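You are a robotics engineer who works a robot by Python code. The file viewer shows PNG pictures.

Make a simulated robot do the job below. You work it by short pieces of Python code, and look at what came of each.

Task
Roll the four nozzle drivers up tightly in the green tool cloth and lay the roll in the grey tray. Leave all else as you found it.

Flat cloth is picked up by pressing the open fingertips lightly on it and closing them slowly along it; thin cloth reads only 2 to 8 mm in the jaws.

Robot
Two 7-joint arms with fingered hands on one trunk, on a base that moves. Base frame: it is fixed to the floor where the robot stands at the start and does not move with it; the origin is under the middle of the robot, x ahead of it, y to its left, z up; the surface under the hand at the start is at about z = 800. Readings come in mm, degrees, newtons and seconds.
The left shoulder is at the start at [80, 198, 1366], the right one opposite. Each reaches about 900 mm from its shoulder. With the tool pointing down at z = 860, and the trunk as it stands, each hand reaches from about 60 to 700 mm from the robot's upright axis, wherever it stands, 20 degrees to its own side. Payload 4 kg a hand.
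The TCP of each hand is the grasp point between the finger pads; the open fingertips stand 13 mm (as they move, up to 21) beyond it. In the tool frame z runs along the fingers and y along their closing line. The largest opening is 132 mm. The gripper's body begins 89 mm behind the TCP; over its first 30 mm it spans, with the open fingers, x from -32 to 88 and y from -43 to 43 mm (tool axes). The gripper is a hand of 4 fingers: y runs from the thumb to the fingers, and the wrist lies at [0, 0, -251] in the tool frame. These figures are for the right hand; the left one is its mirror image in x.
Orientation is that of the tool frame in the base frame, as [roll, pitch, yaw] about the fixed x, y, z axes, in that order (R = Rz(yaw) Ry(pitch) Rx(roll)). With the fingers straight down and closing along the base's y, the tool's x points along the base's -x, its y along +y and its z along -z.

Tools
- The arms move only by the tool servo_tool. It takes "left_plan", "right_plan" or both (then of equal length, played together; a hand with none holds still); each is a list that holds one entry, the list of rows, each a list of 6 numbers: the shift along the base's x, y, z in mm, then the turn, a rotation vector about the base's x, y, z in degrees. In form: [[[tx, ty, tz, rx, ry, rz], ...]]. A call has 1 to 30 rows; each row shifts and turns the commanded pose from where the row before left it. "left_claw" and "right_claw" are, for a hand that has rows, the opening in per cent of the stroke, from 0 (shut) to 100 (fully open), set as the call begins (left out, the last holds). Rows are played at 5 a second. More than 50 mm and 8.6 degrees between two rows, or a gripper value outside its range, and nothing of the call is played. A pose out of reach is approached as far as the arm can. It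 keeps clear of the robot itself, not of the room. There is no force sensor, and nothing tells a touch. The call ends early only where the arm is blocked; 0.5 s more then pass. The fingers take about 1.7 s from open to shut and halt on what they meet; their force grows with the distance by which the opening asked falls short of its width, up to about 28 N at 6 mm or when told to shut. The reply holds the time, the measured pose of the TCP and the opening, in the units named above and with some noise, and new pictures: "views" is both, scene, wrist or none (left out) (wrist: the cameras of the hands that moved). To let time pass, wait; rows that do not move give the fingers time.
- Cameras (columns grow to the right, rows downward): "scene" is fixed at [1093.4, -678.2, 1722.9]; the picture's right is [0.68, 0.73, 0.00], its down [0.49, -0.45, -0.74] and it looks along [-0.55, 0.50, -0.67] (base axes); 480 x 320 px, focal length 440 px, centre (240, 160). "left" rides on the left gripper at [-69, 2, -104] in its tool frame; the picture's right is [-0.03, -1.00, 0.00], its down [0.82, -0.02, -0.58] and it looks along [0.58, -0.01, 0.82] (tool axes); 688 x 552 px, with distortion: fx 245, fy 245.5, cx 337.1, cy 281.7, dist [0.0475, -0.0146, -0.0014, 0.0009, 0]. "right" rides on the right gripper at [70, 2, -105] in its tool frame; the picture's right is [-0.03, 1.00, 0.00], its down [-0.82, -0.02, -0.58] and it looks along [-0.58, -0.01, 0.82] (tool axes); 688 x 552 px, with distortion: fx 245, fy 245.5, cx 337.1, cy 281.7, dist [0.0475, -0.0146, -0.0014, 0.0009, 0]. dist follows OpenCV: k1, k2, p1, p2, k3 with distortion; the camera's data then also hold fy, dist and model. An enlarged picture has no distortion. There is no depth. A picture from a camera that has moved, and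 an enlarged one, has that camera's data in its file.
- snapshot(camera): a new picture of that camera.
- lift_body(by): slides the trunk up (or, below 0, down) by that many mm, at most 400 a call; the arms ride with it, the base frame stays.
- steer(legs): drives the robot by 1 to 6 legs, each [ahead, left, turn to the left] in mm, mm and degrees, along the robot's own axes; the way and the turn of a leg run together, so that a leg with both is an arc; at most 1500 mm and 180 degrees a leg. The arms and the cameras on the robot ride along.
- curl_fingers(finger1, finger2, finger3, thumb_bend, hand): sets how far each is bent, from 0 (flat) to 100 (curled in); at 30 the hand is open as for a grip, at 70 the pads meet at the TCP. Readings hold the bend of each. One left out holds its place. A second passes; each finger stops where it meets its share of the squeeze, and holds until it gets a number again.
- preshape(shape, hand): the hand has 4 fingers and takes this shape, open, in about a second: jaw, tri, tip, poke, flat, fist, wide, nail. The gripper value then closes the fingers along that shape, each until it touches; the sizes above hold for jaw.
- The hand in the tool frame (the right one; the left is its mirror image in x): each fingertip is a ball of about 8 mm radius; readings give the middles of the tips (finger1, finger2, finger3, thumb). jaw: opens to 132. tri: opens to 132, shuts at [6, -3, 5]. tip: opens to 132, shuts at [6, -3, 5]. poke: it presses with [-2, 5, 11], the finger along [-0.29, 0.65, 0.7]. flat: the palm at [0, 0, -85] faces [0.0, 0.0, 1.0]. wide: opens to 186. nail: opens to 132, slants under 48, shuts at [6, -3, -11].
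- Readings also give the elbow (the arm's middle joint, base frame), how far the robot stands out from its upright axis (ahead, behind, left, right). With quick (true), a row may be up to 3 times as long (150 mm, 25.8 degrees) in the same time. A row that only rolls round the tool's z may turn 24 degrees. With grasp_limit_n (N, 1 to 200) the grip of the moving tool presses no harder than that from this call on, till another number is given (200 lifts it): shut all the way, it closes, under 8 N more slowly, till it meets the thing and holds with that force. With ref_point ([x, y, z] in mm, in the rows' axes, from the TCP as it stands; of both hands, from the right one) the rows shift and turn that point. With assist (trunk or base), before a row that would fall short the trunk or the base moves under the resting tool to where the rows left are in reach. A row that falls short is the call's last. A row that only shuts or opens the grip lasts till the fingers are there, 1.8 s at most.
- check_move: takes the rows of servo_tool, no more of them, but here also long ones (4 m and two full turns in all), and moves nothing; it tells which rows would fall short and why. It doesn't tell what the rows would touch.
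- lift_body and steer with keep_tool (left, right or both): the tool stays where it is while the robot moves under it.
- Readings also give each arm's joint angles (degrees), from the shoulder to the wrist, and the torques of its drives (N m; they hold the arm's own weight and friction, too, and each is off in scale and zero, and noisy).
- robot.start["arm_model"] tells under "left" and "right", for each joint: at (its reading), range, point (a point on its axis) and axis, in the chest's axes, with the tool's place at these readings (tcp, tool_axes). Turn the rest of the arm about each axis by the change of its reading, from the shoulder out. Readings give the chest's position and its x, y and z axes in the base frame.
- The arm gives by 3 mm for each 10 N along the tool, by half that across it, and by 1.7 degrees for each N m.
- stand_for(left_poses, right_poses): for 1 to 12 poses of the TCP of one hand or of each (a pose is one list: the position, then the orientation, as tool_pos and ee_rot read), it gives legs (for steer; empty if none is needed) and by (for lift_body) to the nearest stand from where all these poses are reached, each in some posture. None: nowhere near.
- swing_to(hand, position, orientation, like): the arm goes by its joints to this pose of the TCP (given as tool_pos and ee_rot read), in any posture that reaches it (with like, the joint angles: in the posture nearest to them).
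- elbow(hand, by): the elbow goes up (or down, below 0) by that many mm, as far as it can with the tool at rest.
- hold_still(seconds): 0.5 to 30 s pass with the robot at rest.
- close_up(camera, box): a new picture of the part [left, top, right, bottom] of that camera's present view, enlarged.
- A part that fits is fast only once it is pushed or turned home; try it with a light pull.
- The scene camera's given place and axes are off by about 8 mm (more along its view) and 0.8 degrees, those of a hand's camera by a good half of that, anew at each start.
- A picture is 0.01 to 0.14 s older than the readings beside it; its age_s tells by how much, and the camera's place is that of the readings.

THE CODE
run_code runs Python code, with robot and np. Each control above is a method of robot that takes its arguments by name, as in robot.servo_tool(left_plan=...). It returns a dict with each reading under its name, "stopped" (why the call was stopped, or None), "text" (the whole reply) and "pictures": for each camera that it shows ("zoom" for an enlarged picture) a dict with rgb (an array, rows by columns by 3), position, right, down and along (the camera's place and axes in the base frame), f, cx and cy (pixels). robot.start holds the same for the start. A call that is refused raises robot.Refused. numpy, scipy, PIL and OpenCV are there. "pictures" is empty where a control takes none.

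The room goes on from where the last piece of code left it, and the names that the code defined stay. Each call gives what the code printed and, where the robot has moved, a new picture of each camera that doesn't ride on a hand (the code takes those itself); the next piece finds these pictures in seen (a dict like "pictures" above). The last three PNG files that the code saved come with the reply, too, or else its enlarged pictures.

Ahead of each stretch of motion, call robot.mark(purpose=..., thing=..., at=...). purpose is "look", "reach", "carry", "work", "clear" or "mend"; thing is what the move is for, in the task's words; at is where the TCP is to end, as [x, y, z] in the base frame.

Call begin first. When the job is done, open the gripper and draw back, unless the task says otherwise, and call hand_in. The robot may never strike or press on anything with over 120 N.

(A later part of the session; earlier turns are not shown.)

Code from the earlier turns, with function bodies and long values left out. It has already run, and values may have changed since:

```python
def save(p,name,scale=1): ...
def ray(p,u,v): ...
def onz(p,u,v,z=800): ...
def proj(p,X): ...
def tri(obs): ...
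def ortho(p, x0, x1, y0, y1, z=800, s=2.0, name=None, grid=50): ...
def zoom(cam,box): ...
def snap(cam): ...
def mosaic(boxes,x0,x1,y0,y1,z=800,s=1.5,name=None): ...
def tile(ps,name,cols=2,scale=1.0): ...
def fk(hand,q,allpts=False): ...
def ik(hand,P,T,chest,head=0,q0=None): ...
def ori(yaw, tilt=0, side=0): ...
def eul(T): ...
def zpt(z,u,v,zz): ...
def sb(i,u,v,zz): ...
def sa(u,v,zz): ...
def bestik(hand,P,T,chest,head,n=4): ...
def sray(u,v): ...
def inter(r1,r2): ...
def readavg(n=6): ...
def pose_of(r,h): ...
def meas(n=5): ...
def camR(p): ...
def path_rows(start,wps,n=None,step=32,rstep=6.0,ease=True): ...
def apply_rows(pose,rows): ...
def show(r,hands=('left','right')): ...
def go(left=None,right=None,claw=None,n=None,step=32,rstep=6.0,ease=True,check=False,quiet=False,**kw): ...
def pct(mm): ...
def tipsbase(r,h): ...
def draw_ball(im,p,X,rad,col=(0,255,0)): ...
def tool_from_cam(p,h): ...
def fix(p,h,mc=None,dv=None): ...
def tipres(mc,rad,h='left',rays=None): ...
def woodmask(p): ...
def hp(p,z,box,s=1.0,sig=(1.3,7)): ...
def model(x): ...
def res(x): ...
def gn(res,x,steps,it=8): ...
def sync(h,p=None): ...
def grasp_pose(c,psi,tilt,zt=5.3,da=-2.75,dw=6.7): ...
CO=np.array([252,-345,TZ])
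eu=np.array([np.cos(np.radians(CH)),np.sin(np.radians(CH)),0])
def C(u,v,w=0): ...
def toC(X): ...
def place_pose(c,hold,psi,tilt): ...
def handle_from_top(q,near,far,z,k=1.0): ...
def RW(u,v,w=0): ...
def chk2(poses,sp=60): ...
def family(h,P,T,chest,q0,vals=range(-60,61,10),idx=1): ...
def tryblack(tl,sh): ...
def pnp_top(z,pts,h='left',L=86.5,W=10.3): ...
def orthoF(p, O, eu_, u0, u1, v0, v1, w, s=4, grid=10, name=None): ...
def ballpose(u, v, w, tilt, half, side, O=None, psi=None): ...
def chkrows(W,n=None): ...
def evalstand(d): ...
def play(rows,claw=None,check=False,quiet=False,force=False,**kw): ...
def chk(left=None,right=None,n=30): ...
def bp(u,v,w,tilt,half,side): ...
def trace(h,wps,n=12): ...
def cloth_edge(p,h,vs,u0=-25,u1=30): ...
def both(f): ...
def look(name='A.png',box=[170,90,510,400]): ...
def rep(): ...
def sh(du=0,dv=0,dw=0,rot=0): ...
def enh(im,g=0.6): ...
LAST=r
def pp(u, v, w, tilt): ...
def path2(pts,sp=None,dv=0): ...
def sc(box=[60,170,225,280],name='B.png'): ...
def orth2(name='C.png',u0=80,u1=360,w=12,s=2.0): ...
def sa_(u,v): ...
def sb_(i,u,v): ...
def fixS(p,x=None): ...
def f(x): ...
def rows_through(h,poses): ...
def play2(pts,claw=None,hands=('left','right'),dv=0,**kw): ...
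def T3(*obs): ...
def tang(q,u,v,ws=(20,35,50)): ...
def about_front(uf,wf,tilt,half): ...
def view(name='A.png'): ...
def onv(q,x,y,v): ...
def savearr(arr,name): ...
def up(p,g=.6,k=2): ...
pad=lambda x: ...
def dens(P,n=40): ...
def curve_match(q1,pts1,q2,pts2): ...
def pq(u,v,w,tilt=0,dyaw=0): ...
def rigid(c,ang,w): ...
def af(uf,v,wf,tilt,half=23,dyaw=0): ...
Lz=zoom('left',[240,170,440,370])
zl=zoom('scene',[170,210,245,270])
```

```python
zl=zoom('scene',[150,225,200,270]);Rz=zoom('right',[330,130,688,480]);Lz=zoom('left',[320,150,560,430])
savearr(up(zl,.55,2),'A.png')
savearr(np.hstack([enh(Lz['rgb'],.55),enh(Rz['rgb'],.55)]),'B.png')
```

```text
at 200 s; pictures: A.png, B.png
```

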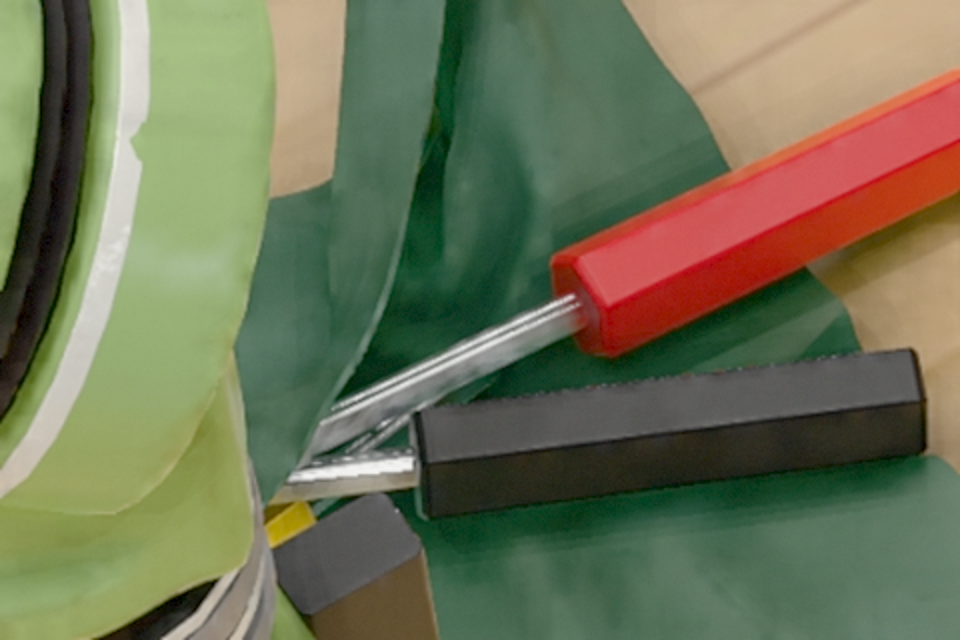

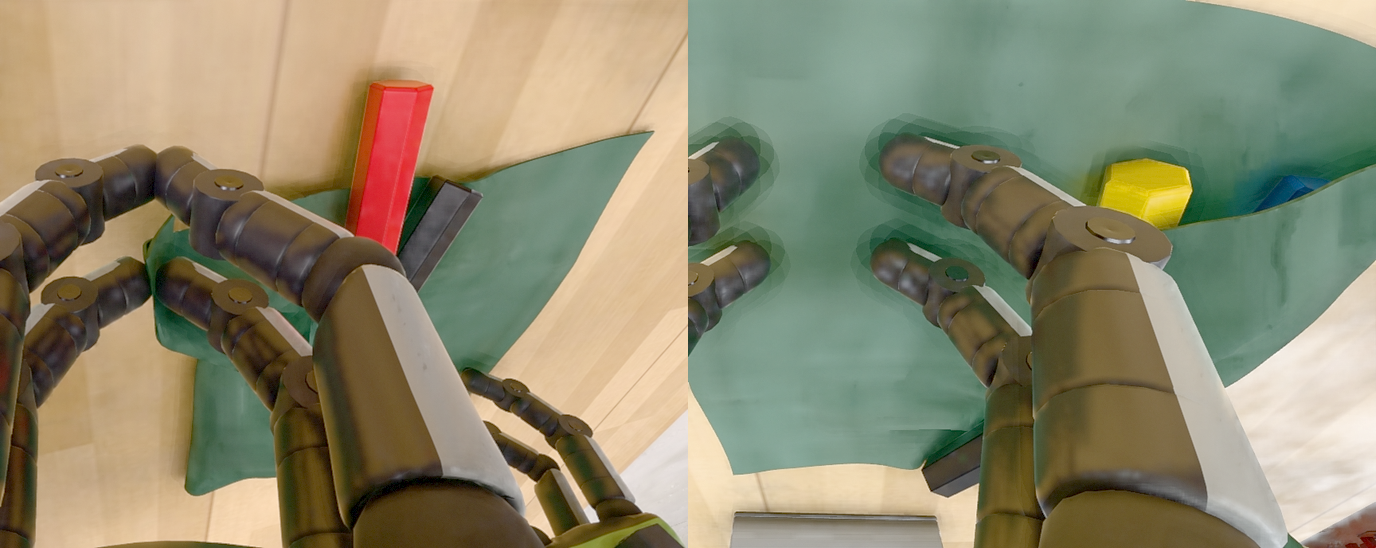

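```python
robot.mark(purpose='mend',thing='green tool cloth: take the right part of the flap',at=[float(x) for x in C(215,-85,85)])
r=go(right=[pq(330,-84,40),pq(285,-88,85),pq(215,-90,92)],claw={'right':pct(44)},step=30,quiet=True)
rep();a,b=view();z=sc([85,195,235,300])
L,R=orth2(u0=80,u1=350,w=14,s=2.15)
```

```text
left tcp [115.2 113.7  56.2] cmd [112.7 115.   57. ] open 0.0 tips [[109.0, 95.0, 49.0], [111.0, 131.0, 48.0], [124.0, 95.0, 52.0], [121.0, 131.0, 52.0]] tq [-2.11, 5.48, 5.97]
right tcp [216.4 -89.8  99.1] cmd [215.  -90.   97.2] open 44.6 tips [[186.0, -107.0, 94.0], [187.0, -71.0, 94.0], [246.0, -108.0, 95.0], [246.0, -72.0, 94.0]] tq [2.96, 8.75, 4.93]
at 206 s; pictures: scene, A.png, B.png, C.png
```

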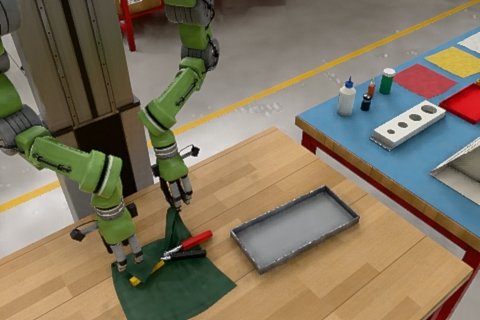

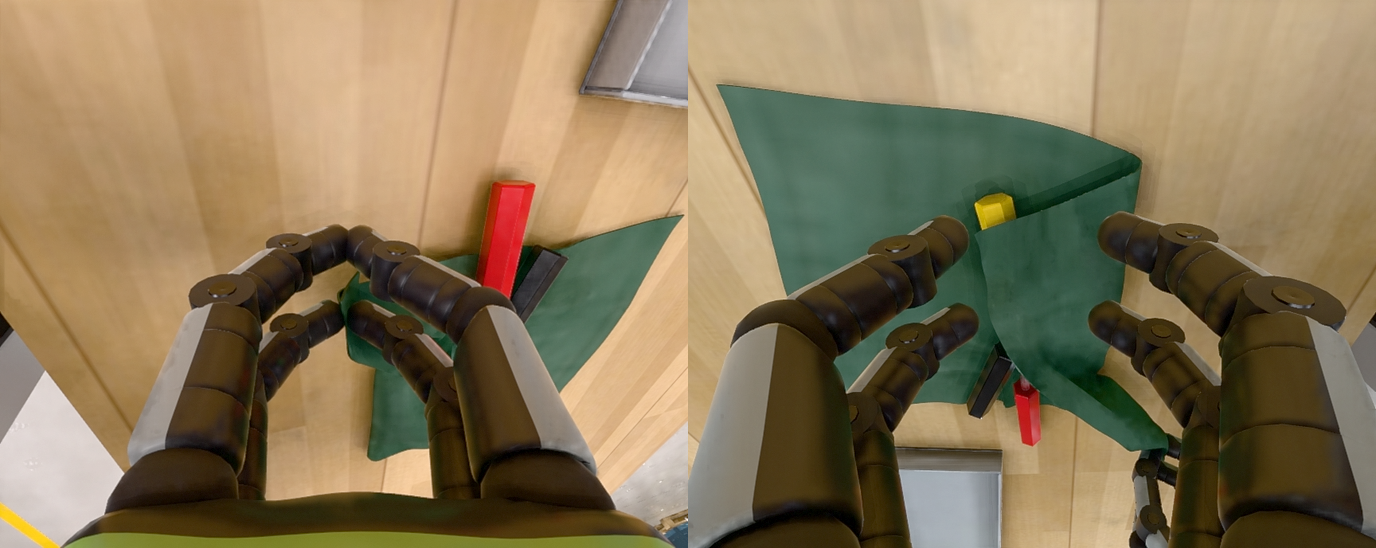

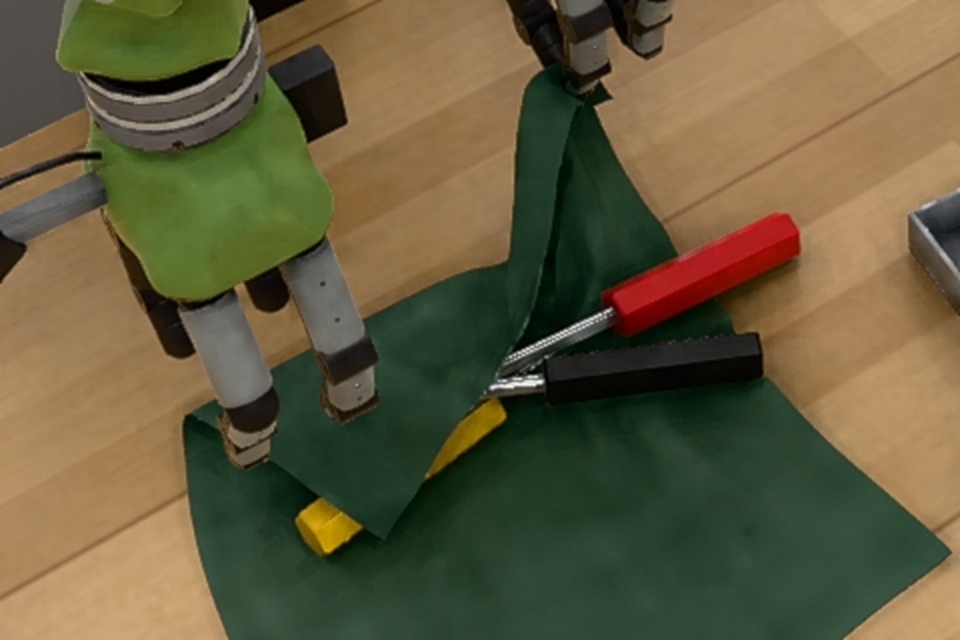

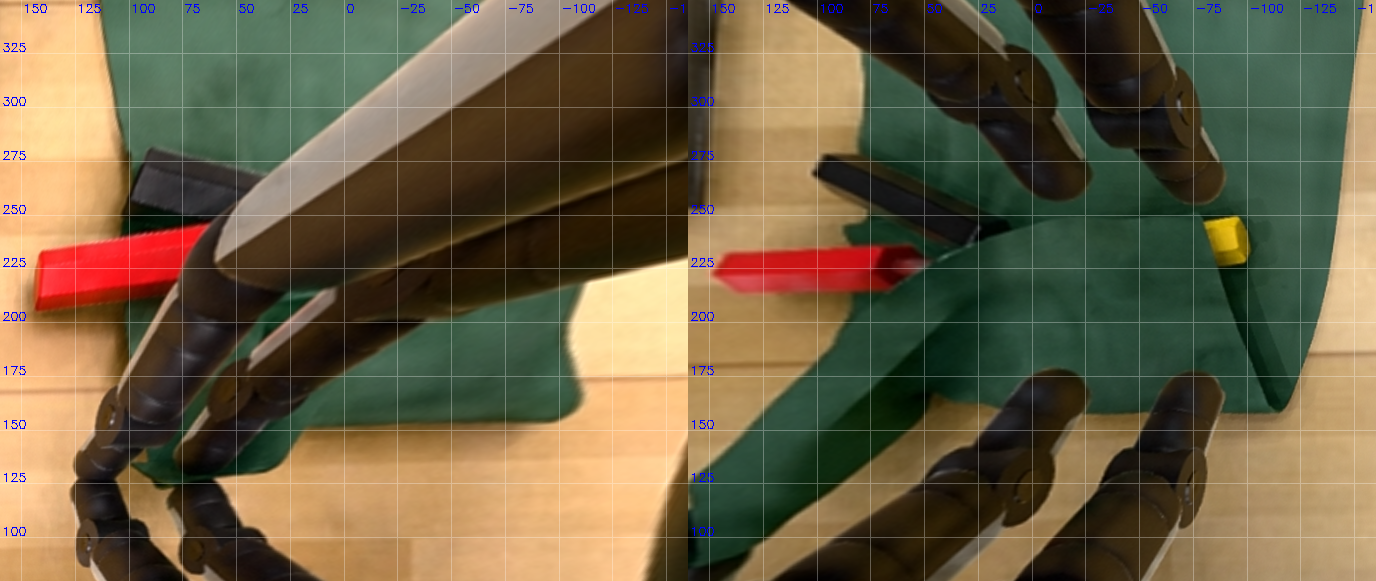

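```python
zr=zoom('scene',[115,245,175,295]);qr=fixS(zr)
Rz=zoom('right',[250,130,450,330]);qR=fix(Rz,'right')
savearr(np.hstack([np.pad(up(zr,.6,1),((0,228),(0,0),(0,0))),enh(Rz['rgb'],.6)]),'A.png')
tile([orthoF(qR,CO,eu,150,280,-130,30,22,s=4,grid=10),orthoF(qr,CO,eu,150,280,-130,30,22,s=4,grid=10)],'B.png')
```

```text
at 209 s; pictures: A.png, B.png
```

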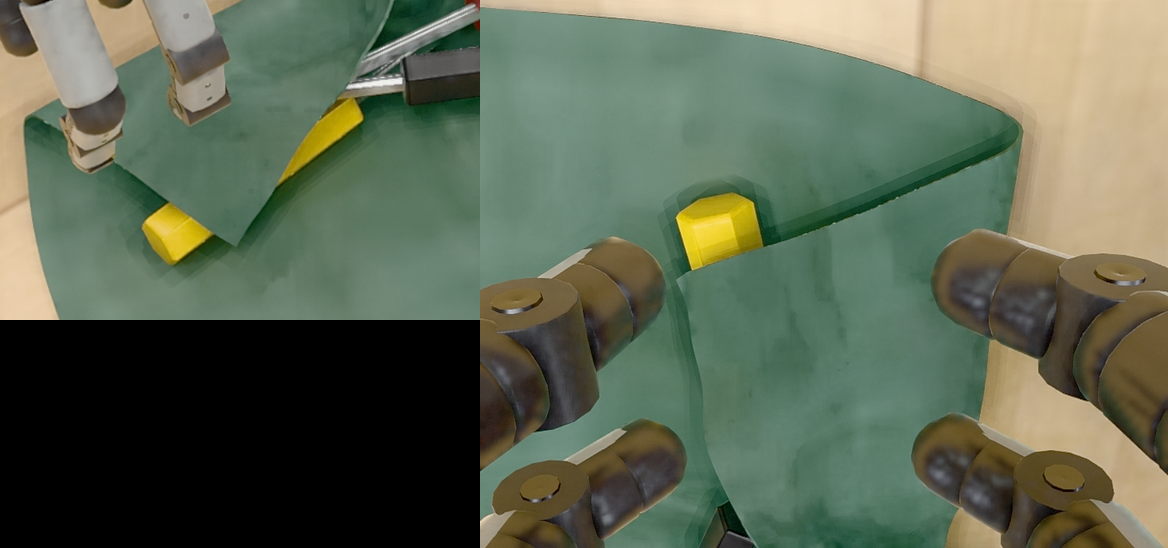

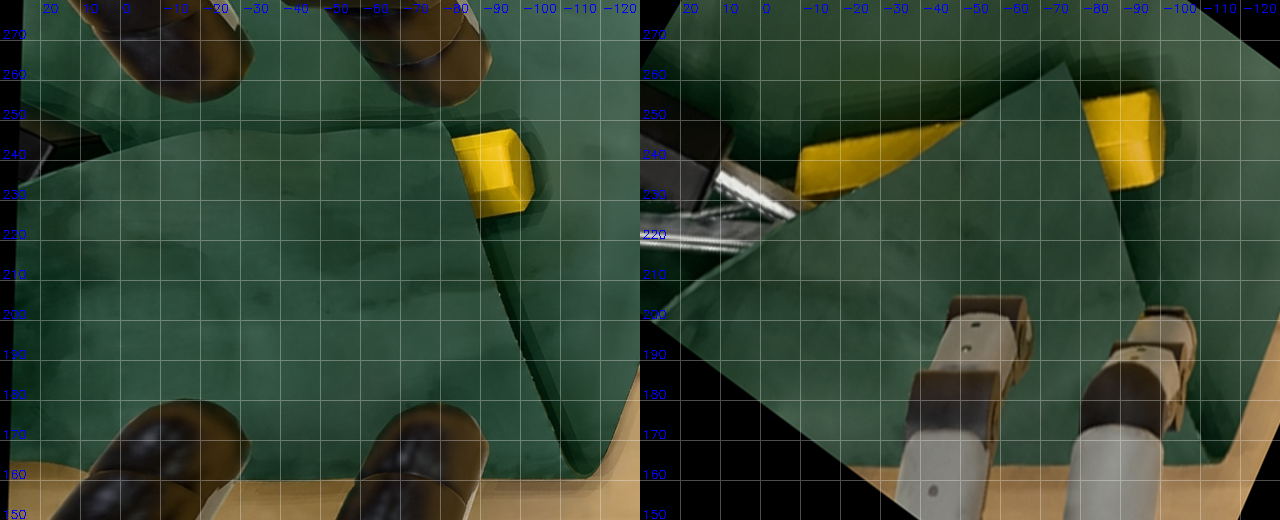

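```python
zr=zoom('scene',[130,205,190,290]);qr=fixS(zr)
Rz=zoom('right',[270,230,470,450]);qR=fix(Rz,'right')
savearr(np.hstack([np.pad(up(zr,.5,2)[:548],((0,0),(0,0),(0,0))),enh(Rz['rgb'],.55)]),'A.png')
savearr(up(zr,.5,3),'B.png')
```

```text
at 211 s; pictures: A.png, B.png
```

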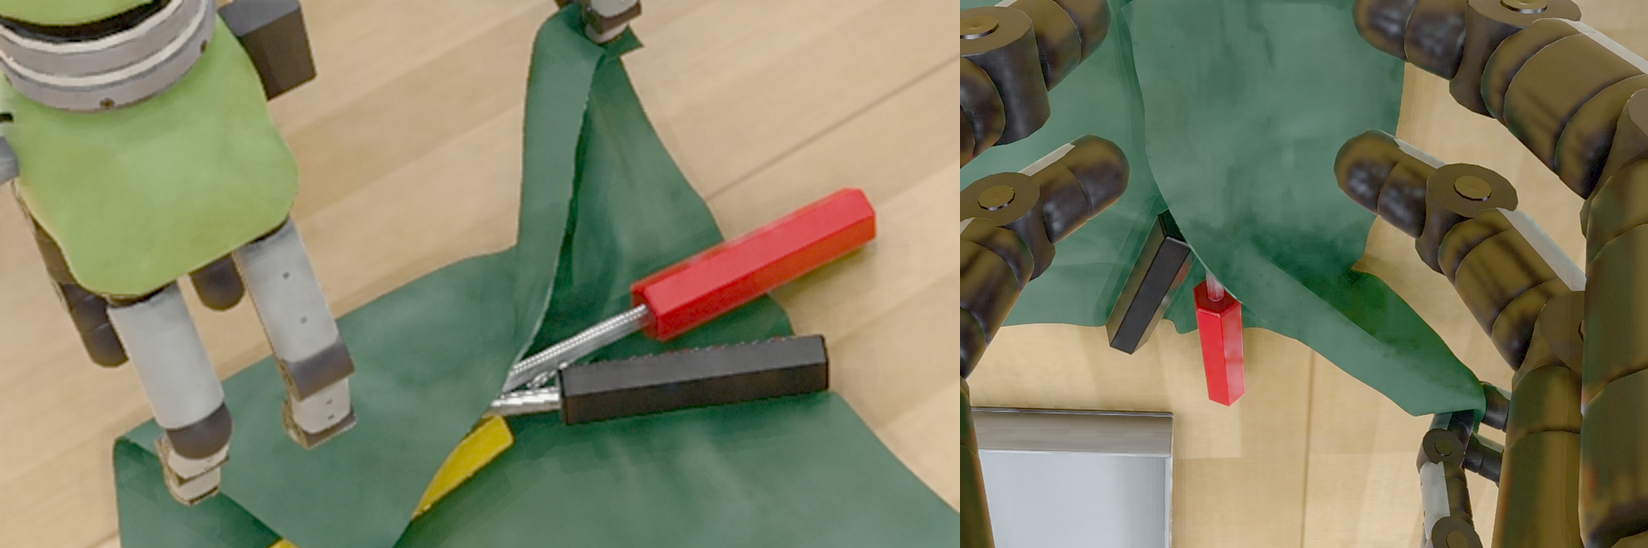

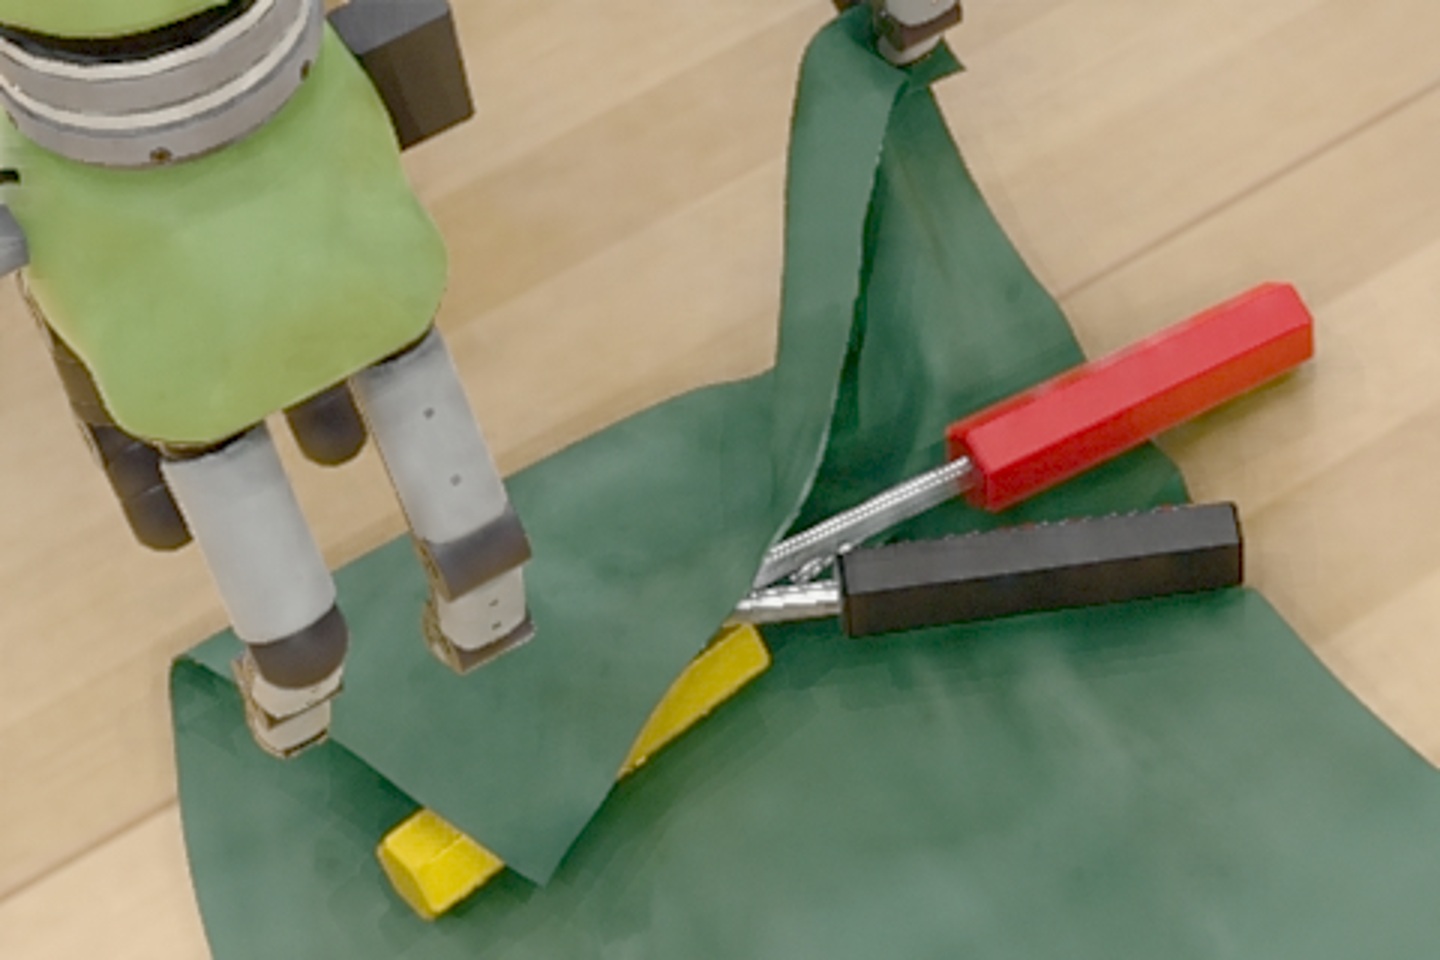

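```python
Se=np.array([(543,885),(617,780),(645,725),(690,665),(735,610),(765,555),(805,500),(835,410),(860,280),(885,130),(908,80)])/3
Re=np.array([(1125,0),(1135,60),(1143,110),(1147,155),(1165,205),(1195,255),(1240,300),(1290,335),(1340,365),(1410,415)])-[960,0]
for p,o in zip(Re,curve_match(qR,Re,qr,Se)): print(p,o)
for nm,p in dict(redbutt=(1290,320),redsh=(972,468),blkbutt=(1240,545),blksh=(845,595),ybutt=(408,865),ysh=(752,650)).items(): print(nm,tang(qr,p[0]/3,p[1]/3,ws=(10,14,20)))
print('red butt R',tang(qR,1224-960,390,ws=(10,14,20)),'red sh',tang(qR,1214-960,298,ws=(10,14,20)))
print('blk sh R',tang(qR,1172-960,228,ws=(10,14,20)))
```

```text
[165   0] [([252.0, -73.0, 2.0], np.float64(1.9))]
[175  60] [([249.0, -57.0, 13.0], np.float64(0.3))]
[183 110] [([246.0, -44.0, 24.0], np.float64(0.0))]
[187 155] [([245.0, -33.0, 34.0], np.float64(0.3))]
[205 205] [([240.0, -16.0, 40.0], np.float64(0.0))]
[235 255] [([231.0, 3.0, 45.0], np.float64(0.2))]
[280 300] [([215.0, 24.0, 48.0], np.float64(0.1))]
[330 335] [([197.0, 40.0, 52.0], np.float64(0.6))]
[380 365] [([178.0, 56.0, 54.0], np.float64(0.7))]
[450 415] [([148.0, 83.0, 59.0], np.float64(0.1))]
redbutt [[223.0, 139.0], [226.0, 137.0], [230.0, 135.0]]
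redsh [[216.0, 56.0], [219.0, 55.0], [223.0, 53.0]]
blkbutt [[271.0, 94.0], [273.0, 93.0], [277.0, 90.0]]
blksh [[229.0, 15.0], [232.0, 14.0], [236.0, 13.0]]
ybutt [[235.0, -95.0], [237.0, -95.0], [242.0, -96.0]]
ysh [[230.0, -9.0], [233.0, -10.0], [237.0, -11.0]]
red butt R [[224.0, 142.0], [224.0, 135.0], [224.0, 126.0]] red sh [[227.0, 69.0], [227.0, 64.0], [226.0, 57.0]]
blk sh R [[243.0, 24.0], [242.0, 20.0], [241.0, 14.0]]
at 211 s; pictures: none, as the robot has not moved
```

```python
def afy(uf,vf,wf,tilt,dyaw,half=33):
    t=np.radians(tilt);y=np.radians(dyaw);n=np.array([np.cos(y),np.sin(y)])
    c=np.array([uf,vf])-n*half*np.cos(t)
    return pq(c[0],c[1],wf+half*np.sin(t),tilt,dyaw)
PL=[afy(262,20,85,22,25),afy(228,58,58,38,40),afy(212,50,43,38,40),afy(182,25,43,38,40),afy(150,-10,42,34,36),afy(120,-50,30,28,30),afy(85,-85,18,22,20),afy(45,-105,16,18,10)]
print(chk(None,PL))
print(LAST['robot x, y, heading'] if 'robot x, y, heading' in LAST else LAST.keys())
print(toC(np.array([142.5,-303.4,800])))
```

```text
every row is in reach
None
[142.5, -303.4, -5.2]
[-113.24853161   29.92624412   -0.2       ]
at 213 s; pictures: scene
```

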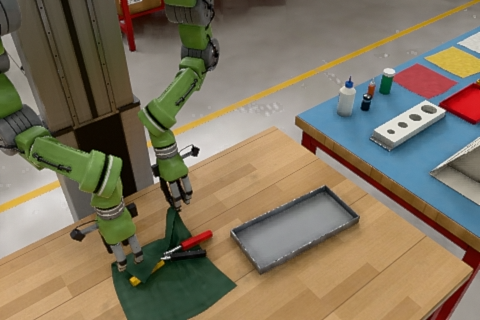

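```python
robot.mark(purpose='mend',thing='green tool cloth: turn the right part of the flap back',at=[float(x) for x in PL[4][0]])
r=go(right=PL[:3],claw={'right':pct(50)},step=26,quiet=True)
rep();a,b=view();z=sc([110,195,235,290])
```

```text
left tcp [115.3 114.2  56. ] cmd [112.7 115.   57. ] open 0.0 tips [[109.0, 96.0, 49.0], [111.0, 132.0, 47.0], [124.0, 95.0, 52.0], [121.0, 132.0, 51.0]] tq [-1.97, 4.97, 5.77]
right tcp [198.5  35.3  68. ] cmd [194.5  35.3  67.4] open 50.1 tips [[165.0, 31.0, 84.0], [187.0, 3.0, 84.0], [203.0, 63.0, 43.0], [228.0, 35.0, 44.0]] tq [11.94, 11.33, 4.4]
at 219 s; pictures: scene, A.png, B.png
```

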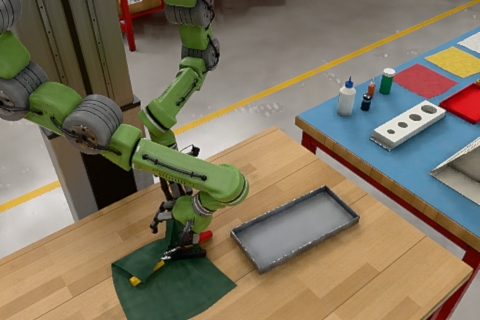

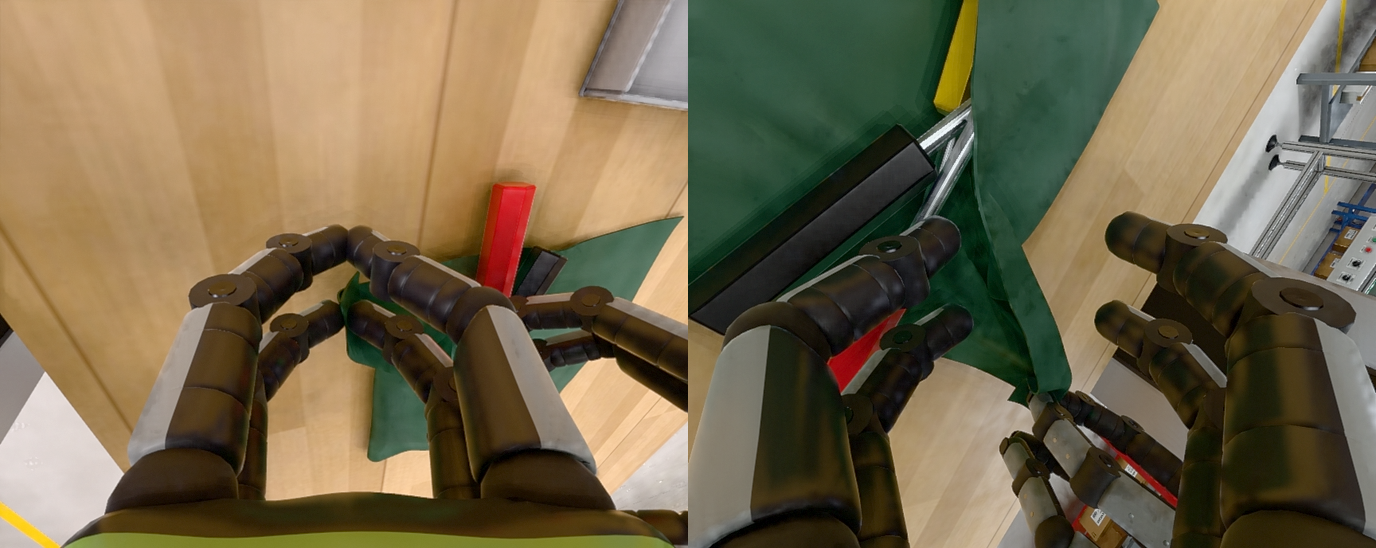

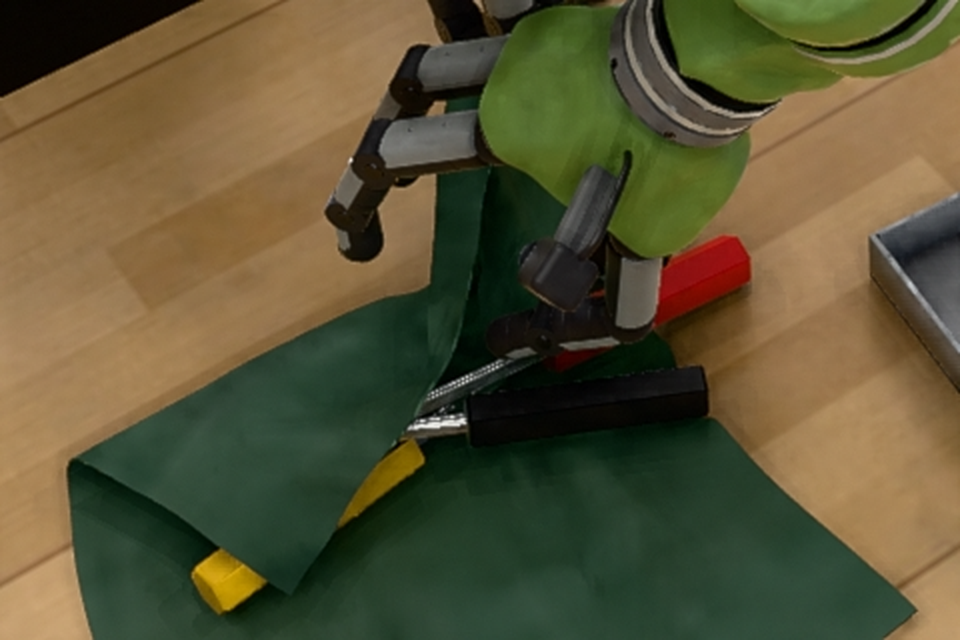

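```python
r=go(right=[afy(184,26,41,38,40),afy(160,0,43,36,38)],step=15,quiet=True)
rep();a,b=view();z=sc([95,195,220,290])
```

```text
left tcp [114.9 113.6  56.2] cmd [112.7 115.   57. ] open 0.0 tips [[108.0, 95.0, 49.0], [111.0, 131.0, 48.0], [123.0, 95.0, 52.0], [120.0, 131.0, 52.0]] tq [-1.77, 4.55, 5.7]
right tcp [145.3 -15.   68.1] cmd [141.4 -14.6  66.6] open 50.1 tips [[111.0, -19.0, 83.0], [132.0, -48.0, 83.0], [151.0, 13.0, 44.0], [175.0, -16.0, 45.0]] tq [8.59, 11.38, 4.23]
at 225 s; pictures: scene, A.png, B.png
```

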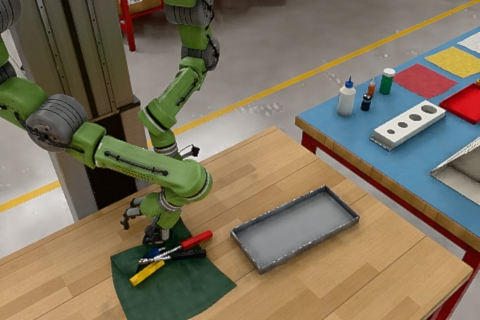

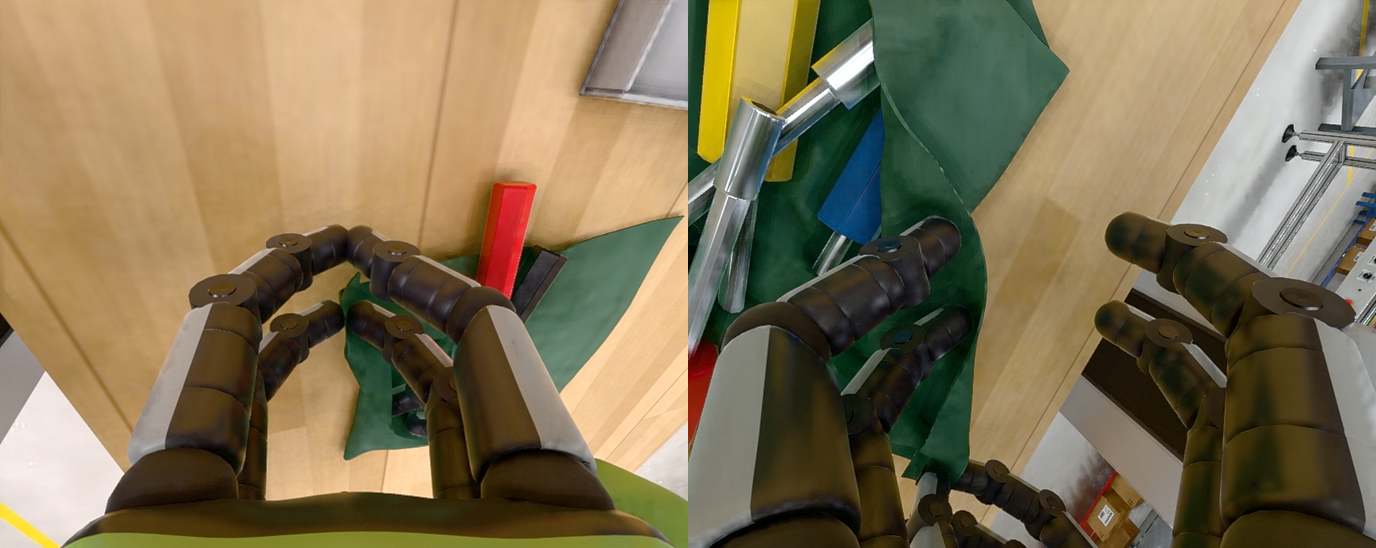

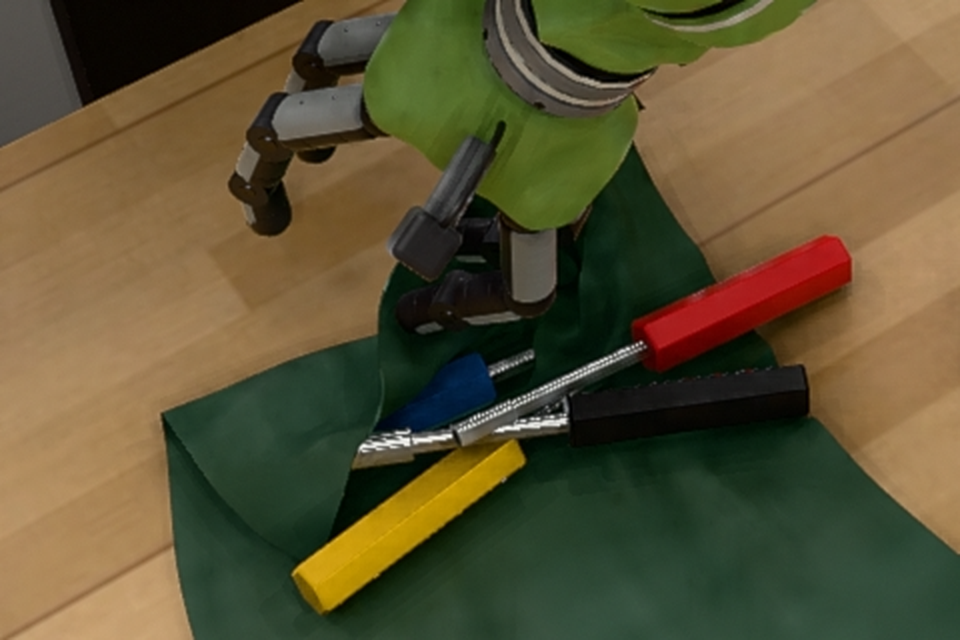

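```python
PR=[afy(140,-38,40,34,38),afy(122,-75,31,32,36),afy(98,-100,21,28,30)]
PLf=[pq(103,116,40,-14),pq(94,117,26,-12),pq(88,118,15,-10)]
r=go(left=PLf,right=PR,step=16,quiet=True)
rep();a,b=view();z=sc([70,185,220,290])
```

```text
left tcp [ 88.  116.6  21.6] cmd [ 87.1 118.   20.1] open 0.0 tips [[81.0, 98.0, 15.0], [83.0, 134.0, 13.0], [93.0, 134.0, 17.0], [96.0, 98.0, 17.0]] tq [-2.69, 4.71, 5.94]
right tcp [  78.1 -114.3   42.9] cmd [  74.9 -113.3   41.1] open 50.1 tips [[42.0, -114.0, 53.0], [59.0, -146.0, 54.0], [91.0, -85.0, 22.0], [110.0, -118.0, 23.0]] tq [0.5, 8.85, 4.13]
at 232 s; pictures: scene, A.png, B.png
```

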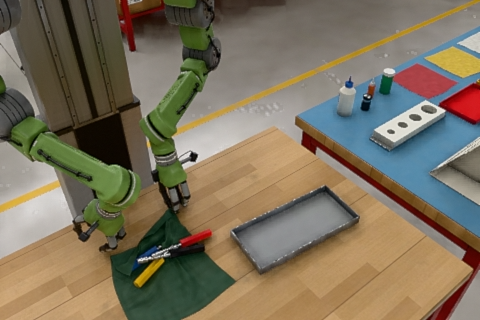

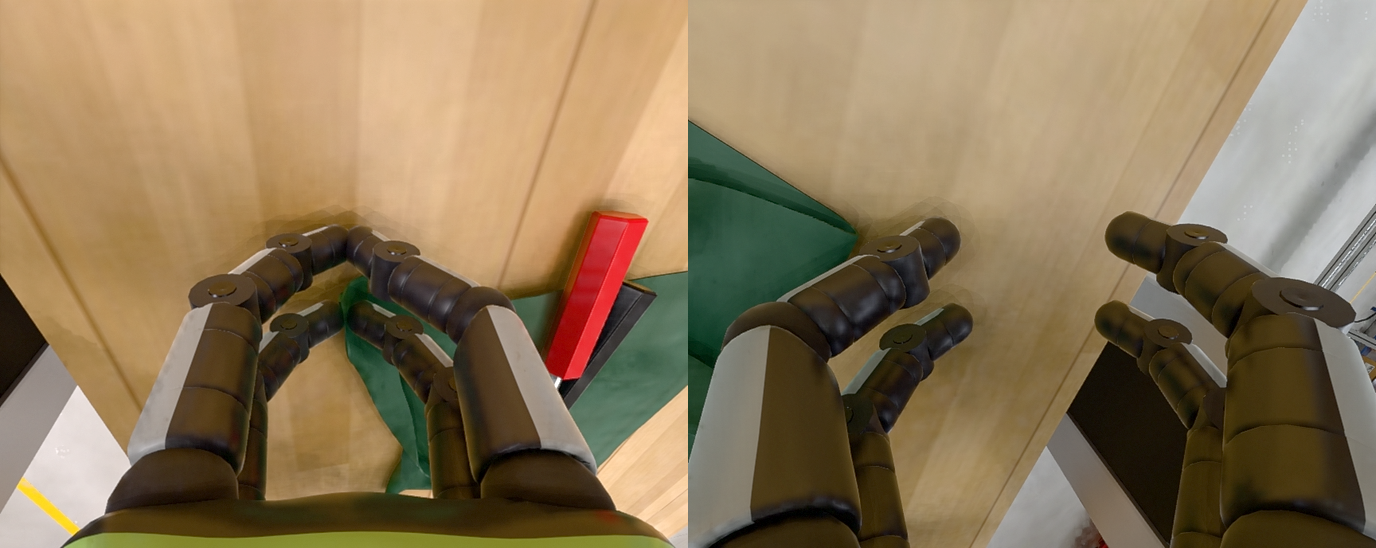

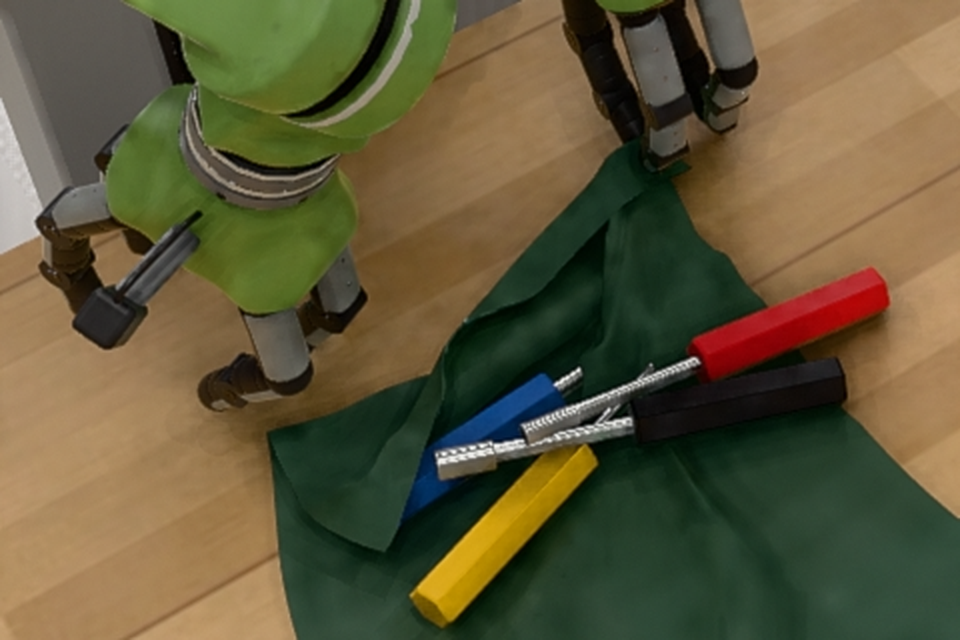

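```python
robot.mark(purpose='mend',thing='green tool cloth: take the standing edge near the right corner',at=[float(x) for x in C(168,-62,85)])
r=go(right=[pq(95,-108,62,20,30),pq(140,-80,84,6,30),pq(166,-64,82,0,30)],claw={'right':pct(36)},step=26,quiet=True)
rep()
zr=zoom('scene',[100,215,190,275]);qr=fixS(zr)
Rz=zoom('right',[230,130,470,430]);qR=fix(Rz,'right')
savearr(up(zr,.5,3),'A.png');savearr(up(Rz,.55,2),'B.png')
```

```text
left tcp [ 89.1 117.7  20.7] cmd [ 87.1 118.   20.1] open 0.0 tips [[82.0, 99.0, 14.0], [84.0, 135.0, 13.0], [94.0, 135.0, 16.0], [97.0, 99.0, 16.0]] tq [-1.8, 4.83, 5.64]
right tcp [167.1 -62.7  89.3] cmd [166.  -64.   87.2] open 35.7 tips [[136.0, -60.0, 84.0], [154.0, -91.0, 84.0], [180.0, -34.0, 85.0], [199.0, -66.0, 84.0]] tq [-0.09, 8.62, 5.8]
at 235 s; pictures: scene, A.png, B.png
```

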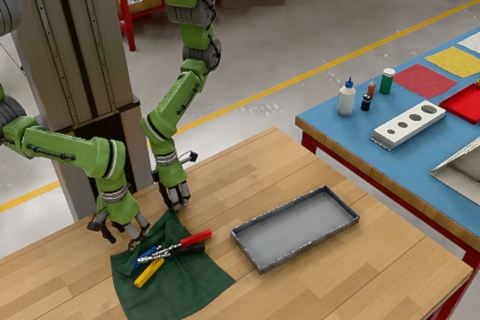

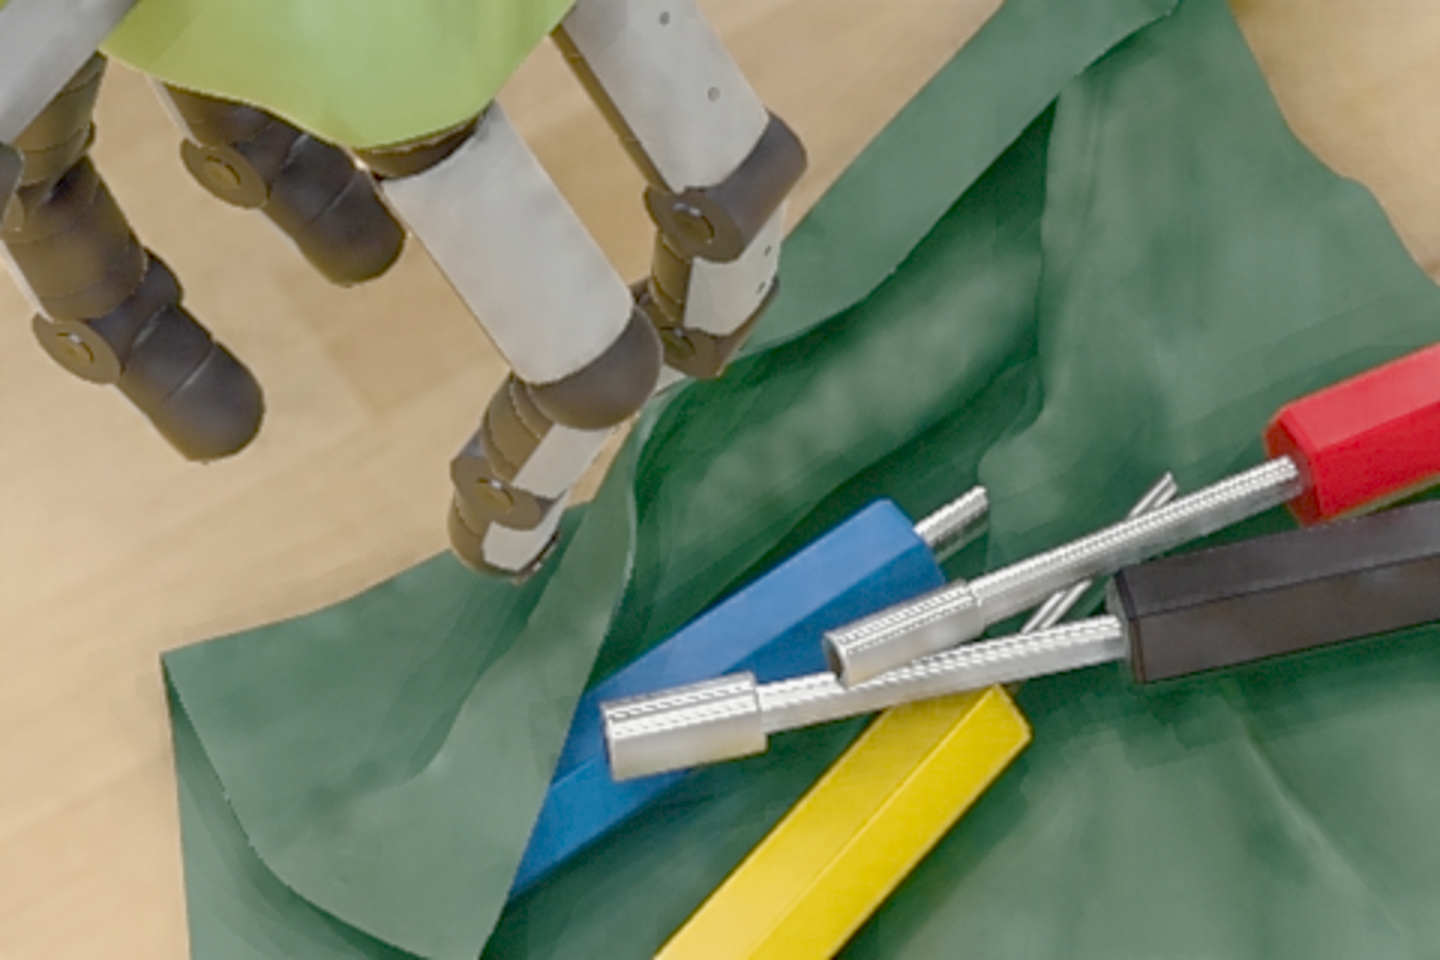

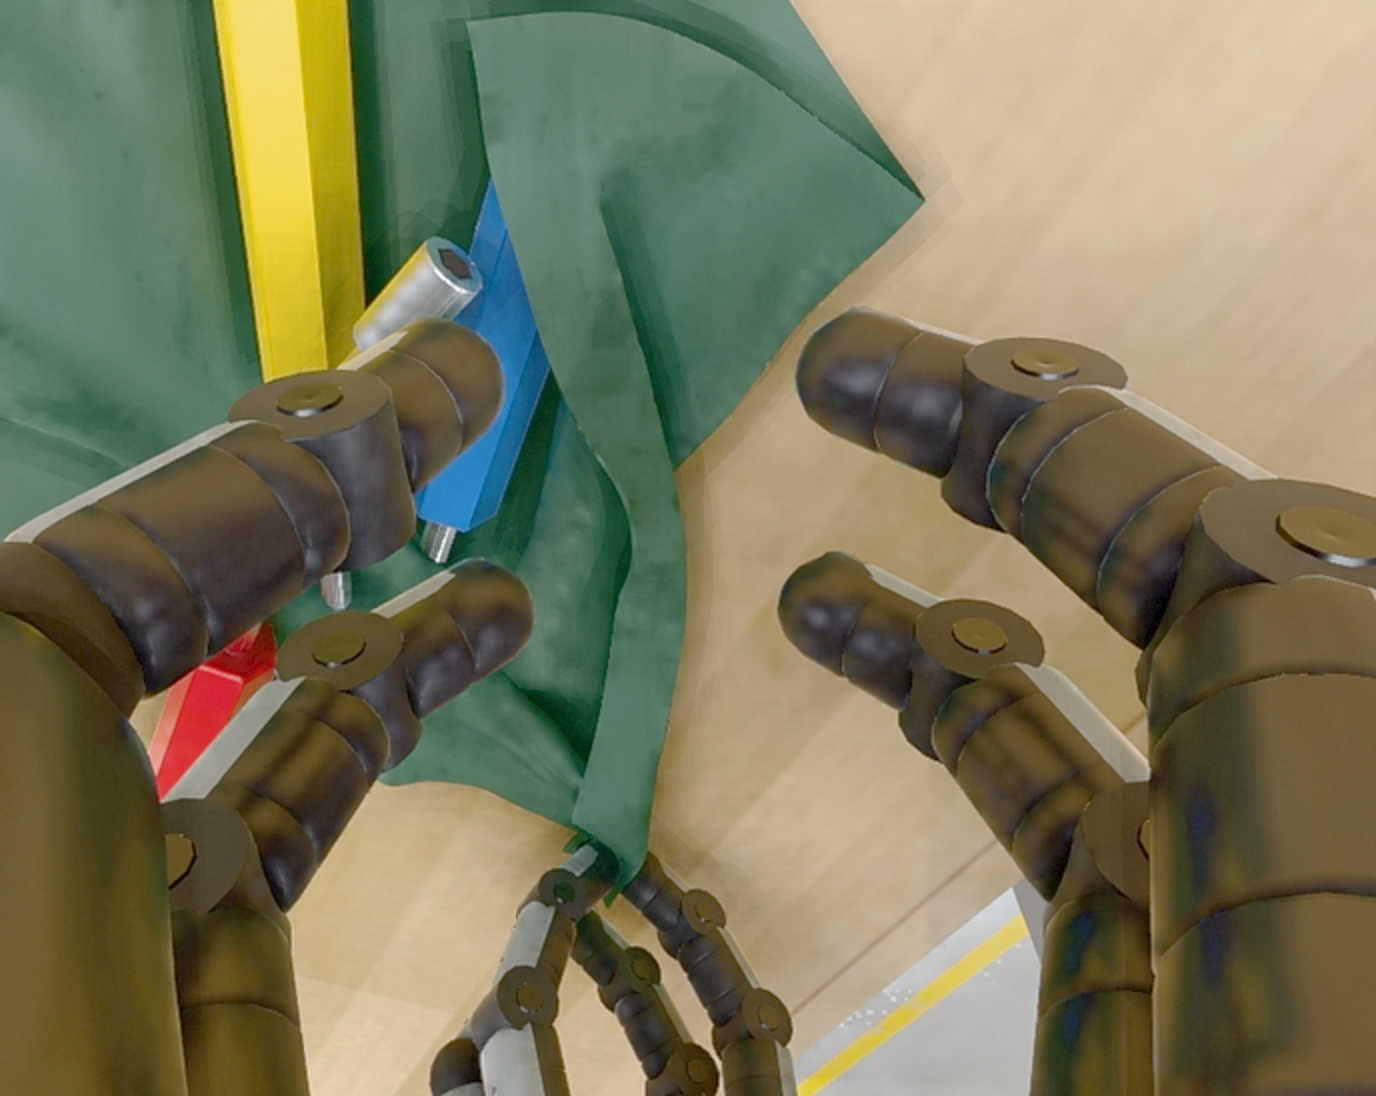

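```python
Se=np.array([(480,958),(515,885),(555,775),(590,680),(622,590),(633,500),(640,430),(675,385),(750,355),(850,305),(930,225),(1060,95),(1170,10)])/3
Re=np.array([(468,22),(485,130),(505,230),(535,330),(570,410),(610,470),(632,530),(625,600),(600,700),(577,820)])/2
for p,o in zip(Re,curve_match(qR,Re,qr,Se)): print(p,o)
print('corner',tang(qR,234,11,ws=(3,10,20)))
print('rear fold pt',T3((qR,462,100),(qr,162/3,655/3)))
print('silh',[tang(qR,x/2,y/2,ws=(3,15,30)) for x,y in [(605,205),(650,360),(680,470),(685,620),(655,800)]])
print('blue sh',T3((qR,446/2,520/2),(qr,920/3,540/3)),'blk socket',T3((qR,452/2,265/2),(qr,607/3,743/3)))
```

```text
[234.  11.] [([219.0, -93.0, 16.0], np.float64(2.6))]
[242.5  65. ] [([210.0, -81.0, 18.0], np.float64(0.3))]
[252.5 115. ] [([200.0, -69.0, 23.0], np.float64(0.2))]
[267.5 165. ] [([188.0, -56.0, 27.0], np.float64(0.1))]
[285. 205.] [([175.0, -44.0, 27.0], np.float64(0.2))]
[305. 235.] [([162.0, -36.0, 27.0], np.float64(0.2))]
[316. 265.] [([153.0, -28.0, 32.0], np.float64(0.2))]
[312.5 300. ] [([142.0, -3.0, 20.0], np.float64(0.2))]
[300. 350.] [([130.0, 33.0, 14.0], np.float64(0.2))]
[288.5 410. ] [([114.0, 81.0, 14.0], np.float64(0.2))]
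corner [[220.0, -93.0], [219.0, -94.0], [218.0, -95.0]]
rear fold pt (array([ 133.8, -107.2,   12.2]), np.float64(0.2))
silh [[[185.0, -76.0], [186.0, -79.0], [187.0, -83.0]], [[162.0, -52.0], [164.0, -57.0], [167.0, -62.0]], [[142.0, -31.0], [146.0, -37.0], [151.0, -44.0]], [[119.0, 7.0], [124.0, -1.0], [131.0, -11.0]], [[91.0, 73.0], [98.0, 61.0], [107.0, 45.0]]]
blue sh (array([186.2,   0.3,  13.2]), np.float64(0.1)) blk socket (array([205.9, -61.8,  31.7]), np.float64(0.1))
at 235 s; pictures: none, as the robot has not moved
```

```python
zs=zoom('scene',[120,220,240,300]);qs=fixS(zs)
Lz=zoom('left',[400,130,620,360]);qL=fix(Lz,'left')
Rz=zoom('right',[60,20,400,400]);qR=fix(Rz,'right')
savearr(up(zs,.6,3),'A.png');savearr(np.hstack([enh(Lz['rgb'],.6),enh(Rz['rgb'],.6)]),'B.png')
S=fixS(zoom('scene',[90,200,260,320]))
tile([orthoF(S,CO,eu,40,420,-190,190,3,s=1.7,grid=20)],'C.png')
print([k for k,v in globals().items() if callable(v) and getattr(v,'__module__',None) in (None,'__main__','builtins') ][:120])
```

```text
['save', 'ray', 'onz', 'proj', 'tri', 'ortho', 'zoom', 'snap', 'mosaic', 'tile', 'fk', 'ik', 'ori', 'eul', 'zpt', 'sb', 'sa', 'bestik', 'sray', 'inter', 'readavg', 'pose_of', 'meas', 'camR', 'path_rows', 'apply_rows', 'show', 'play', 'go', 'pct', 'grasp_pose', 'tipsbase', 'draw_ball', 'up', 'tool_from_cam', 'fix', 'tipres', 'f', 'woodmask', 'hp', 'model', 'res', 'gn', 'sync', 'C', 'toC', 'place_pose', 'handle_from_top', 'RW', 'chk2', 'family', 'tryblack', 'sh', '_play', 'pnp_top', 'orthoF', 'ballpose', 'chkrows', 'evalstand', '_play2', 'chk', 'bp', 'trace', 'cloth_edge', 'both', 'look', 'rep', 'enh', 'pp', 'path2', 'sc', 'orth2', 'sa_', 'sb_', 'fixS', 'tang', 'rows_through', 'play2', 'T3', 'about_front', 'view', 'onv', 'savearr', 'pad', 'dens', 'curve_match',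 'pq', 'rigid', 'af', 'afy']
at 240 s; pictures: A.png, B.png, C.png
```

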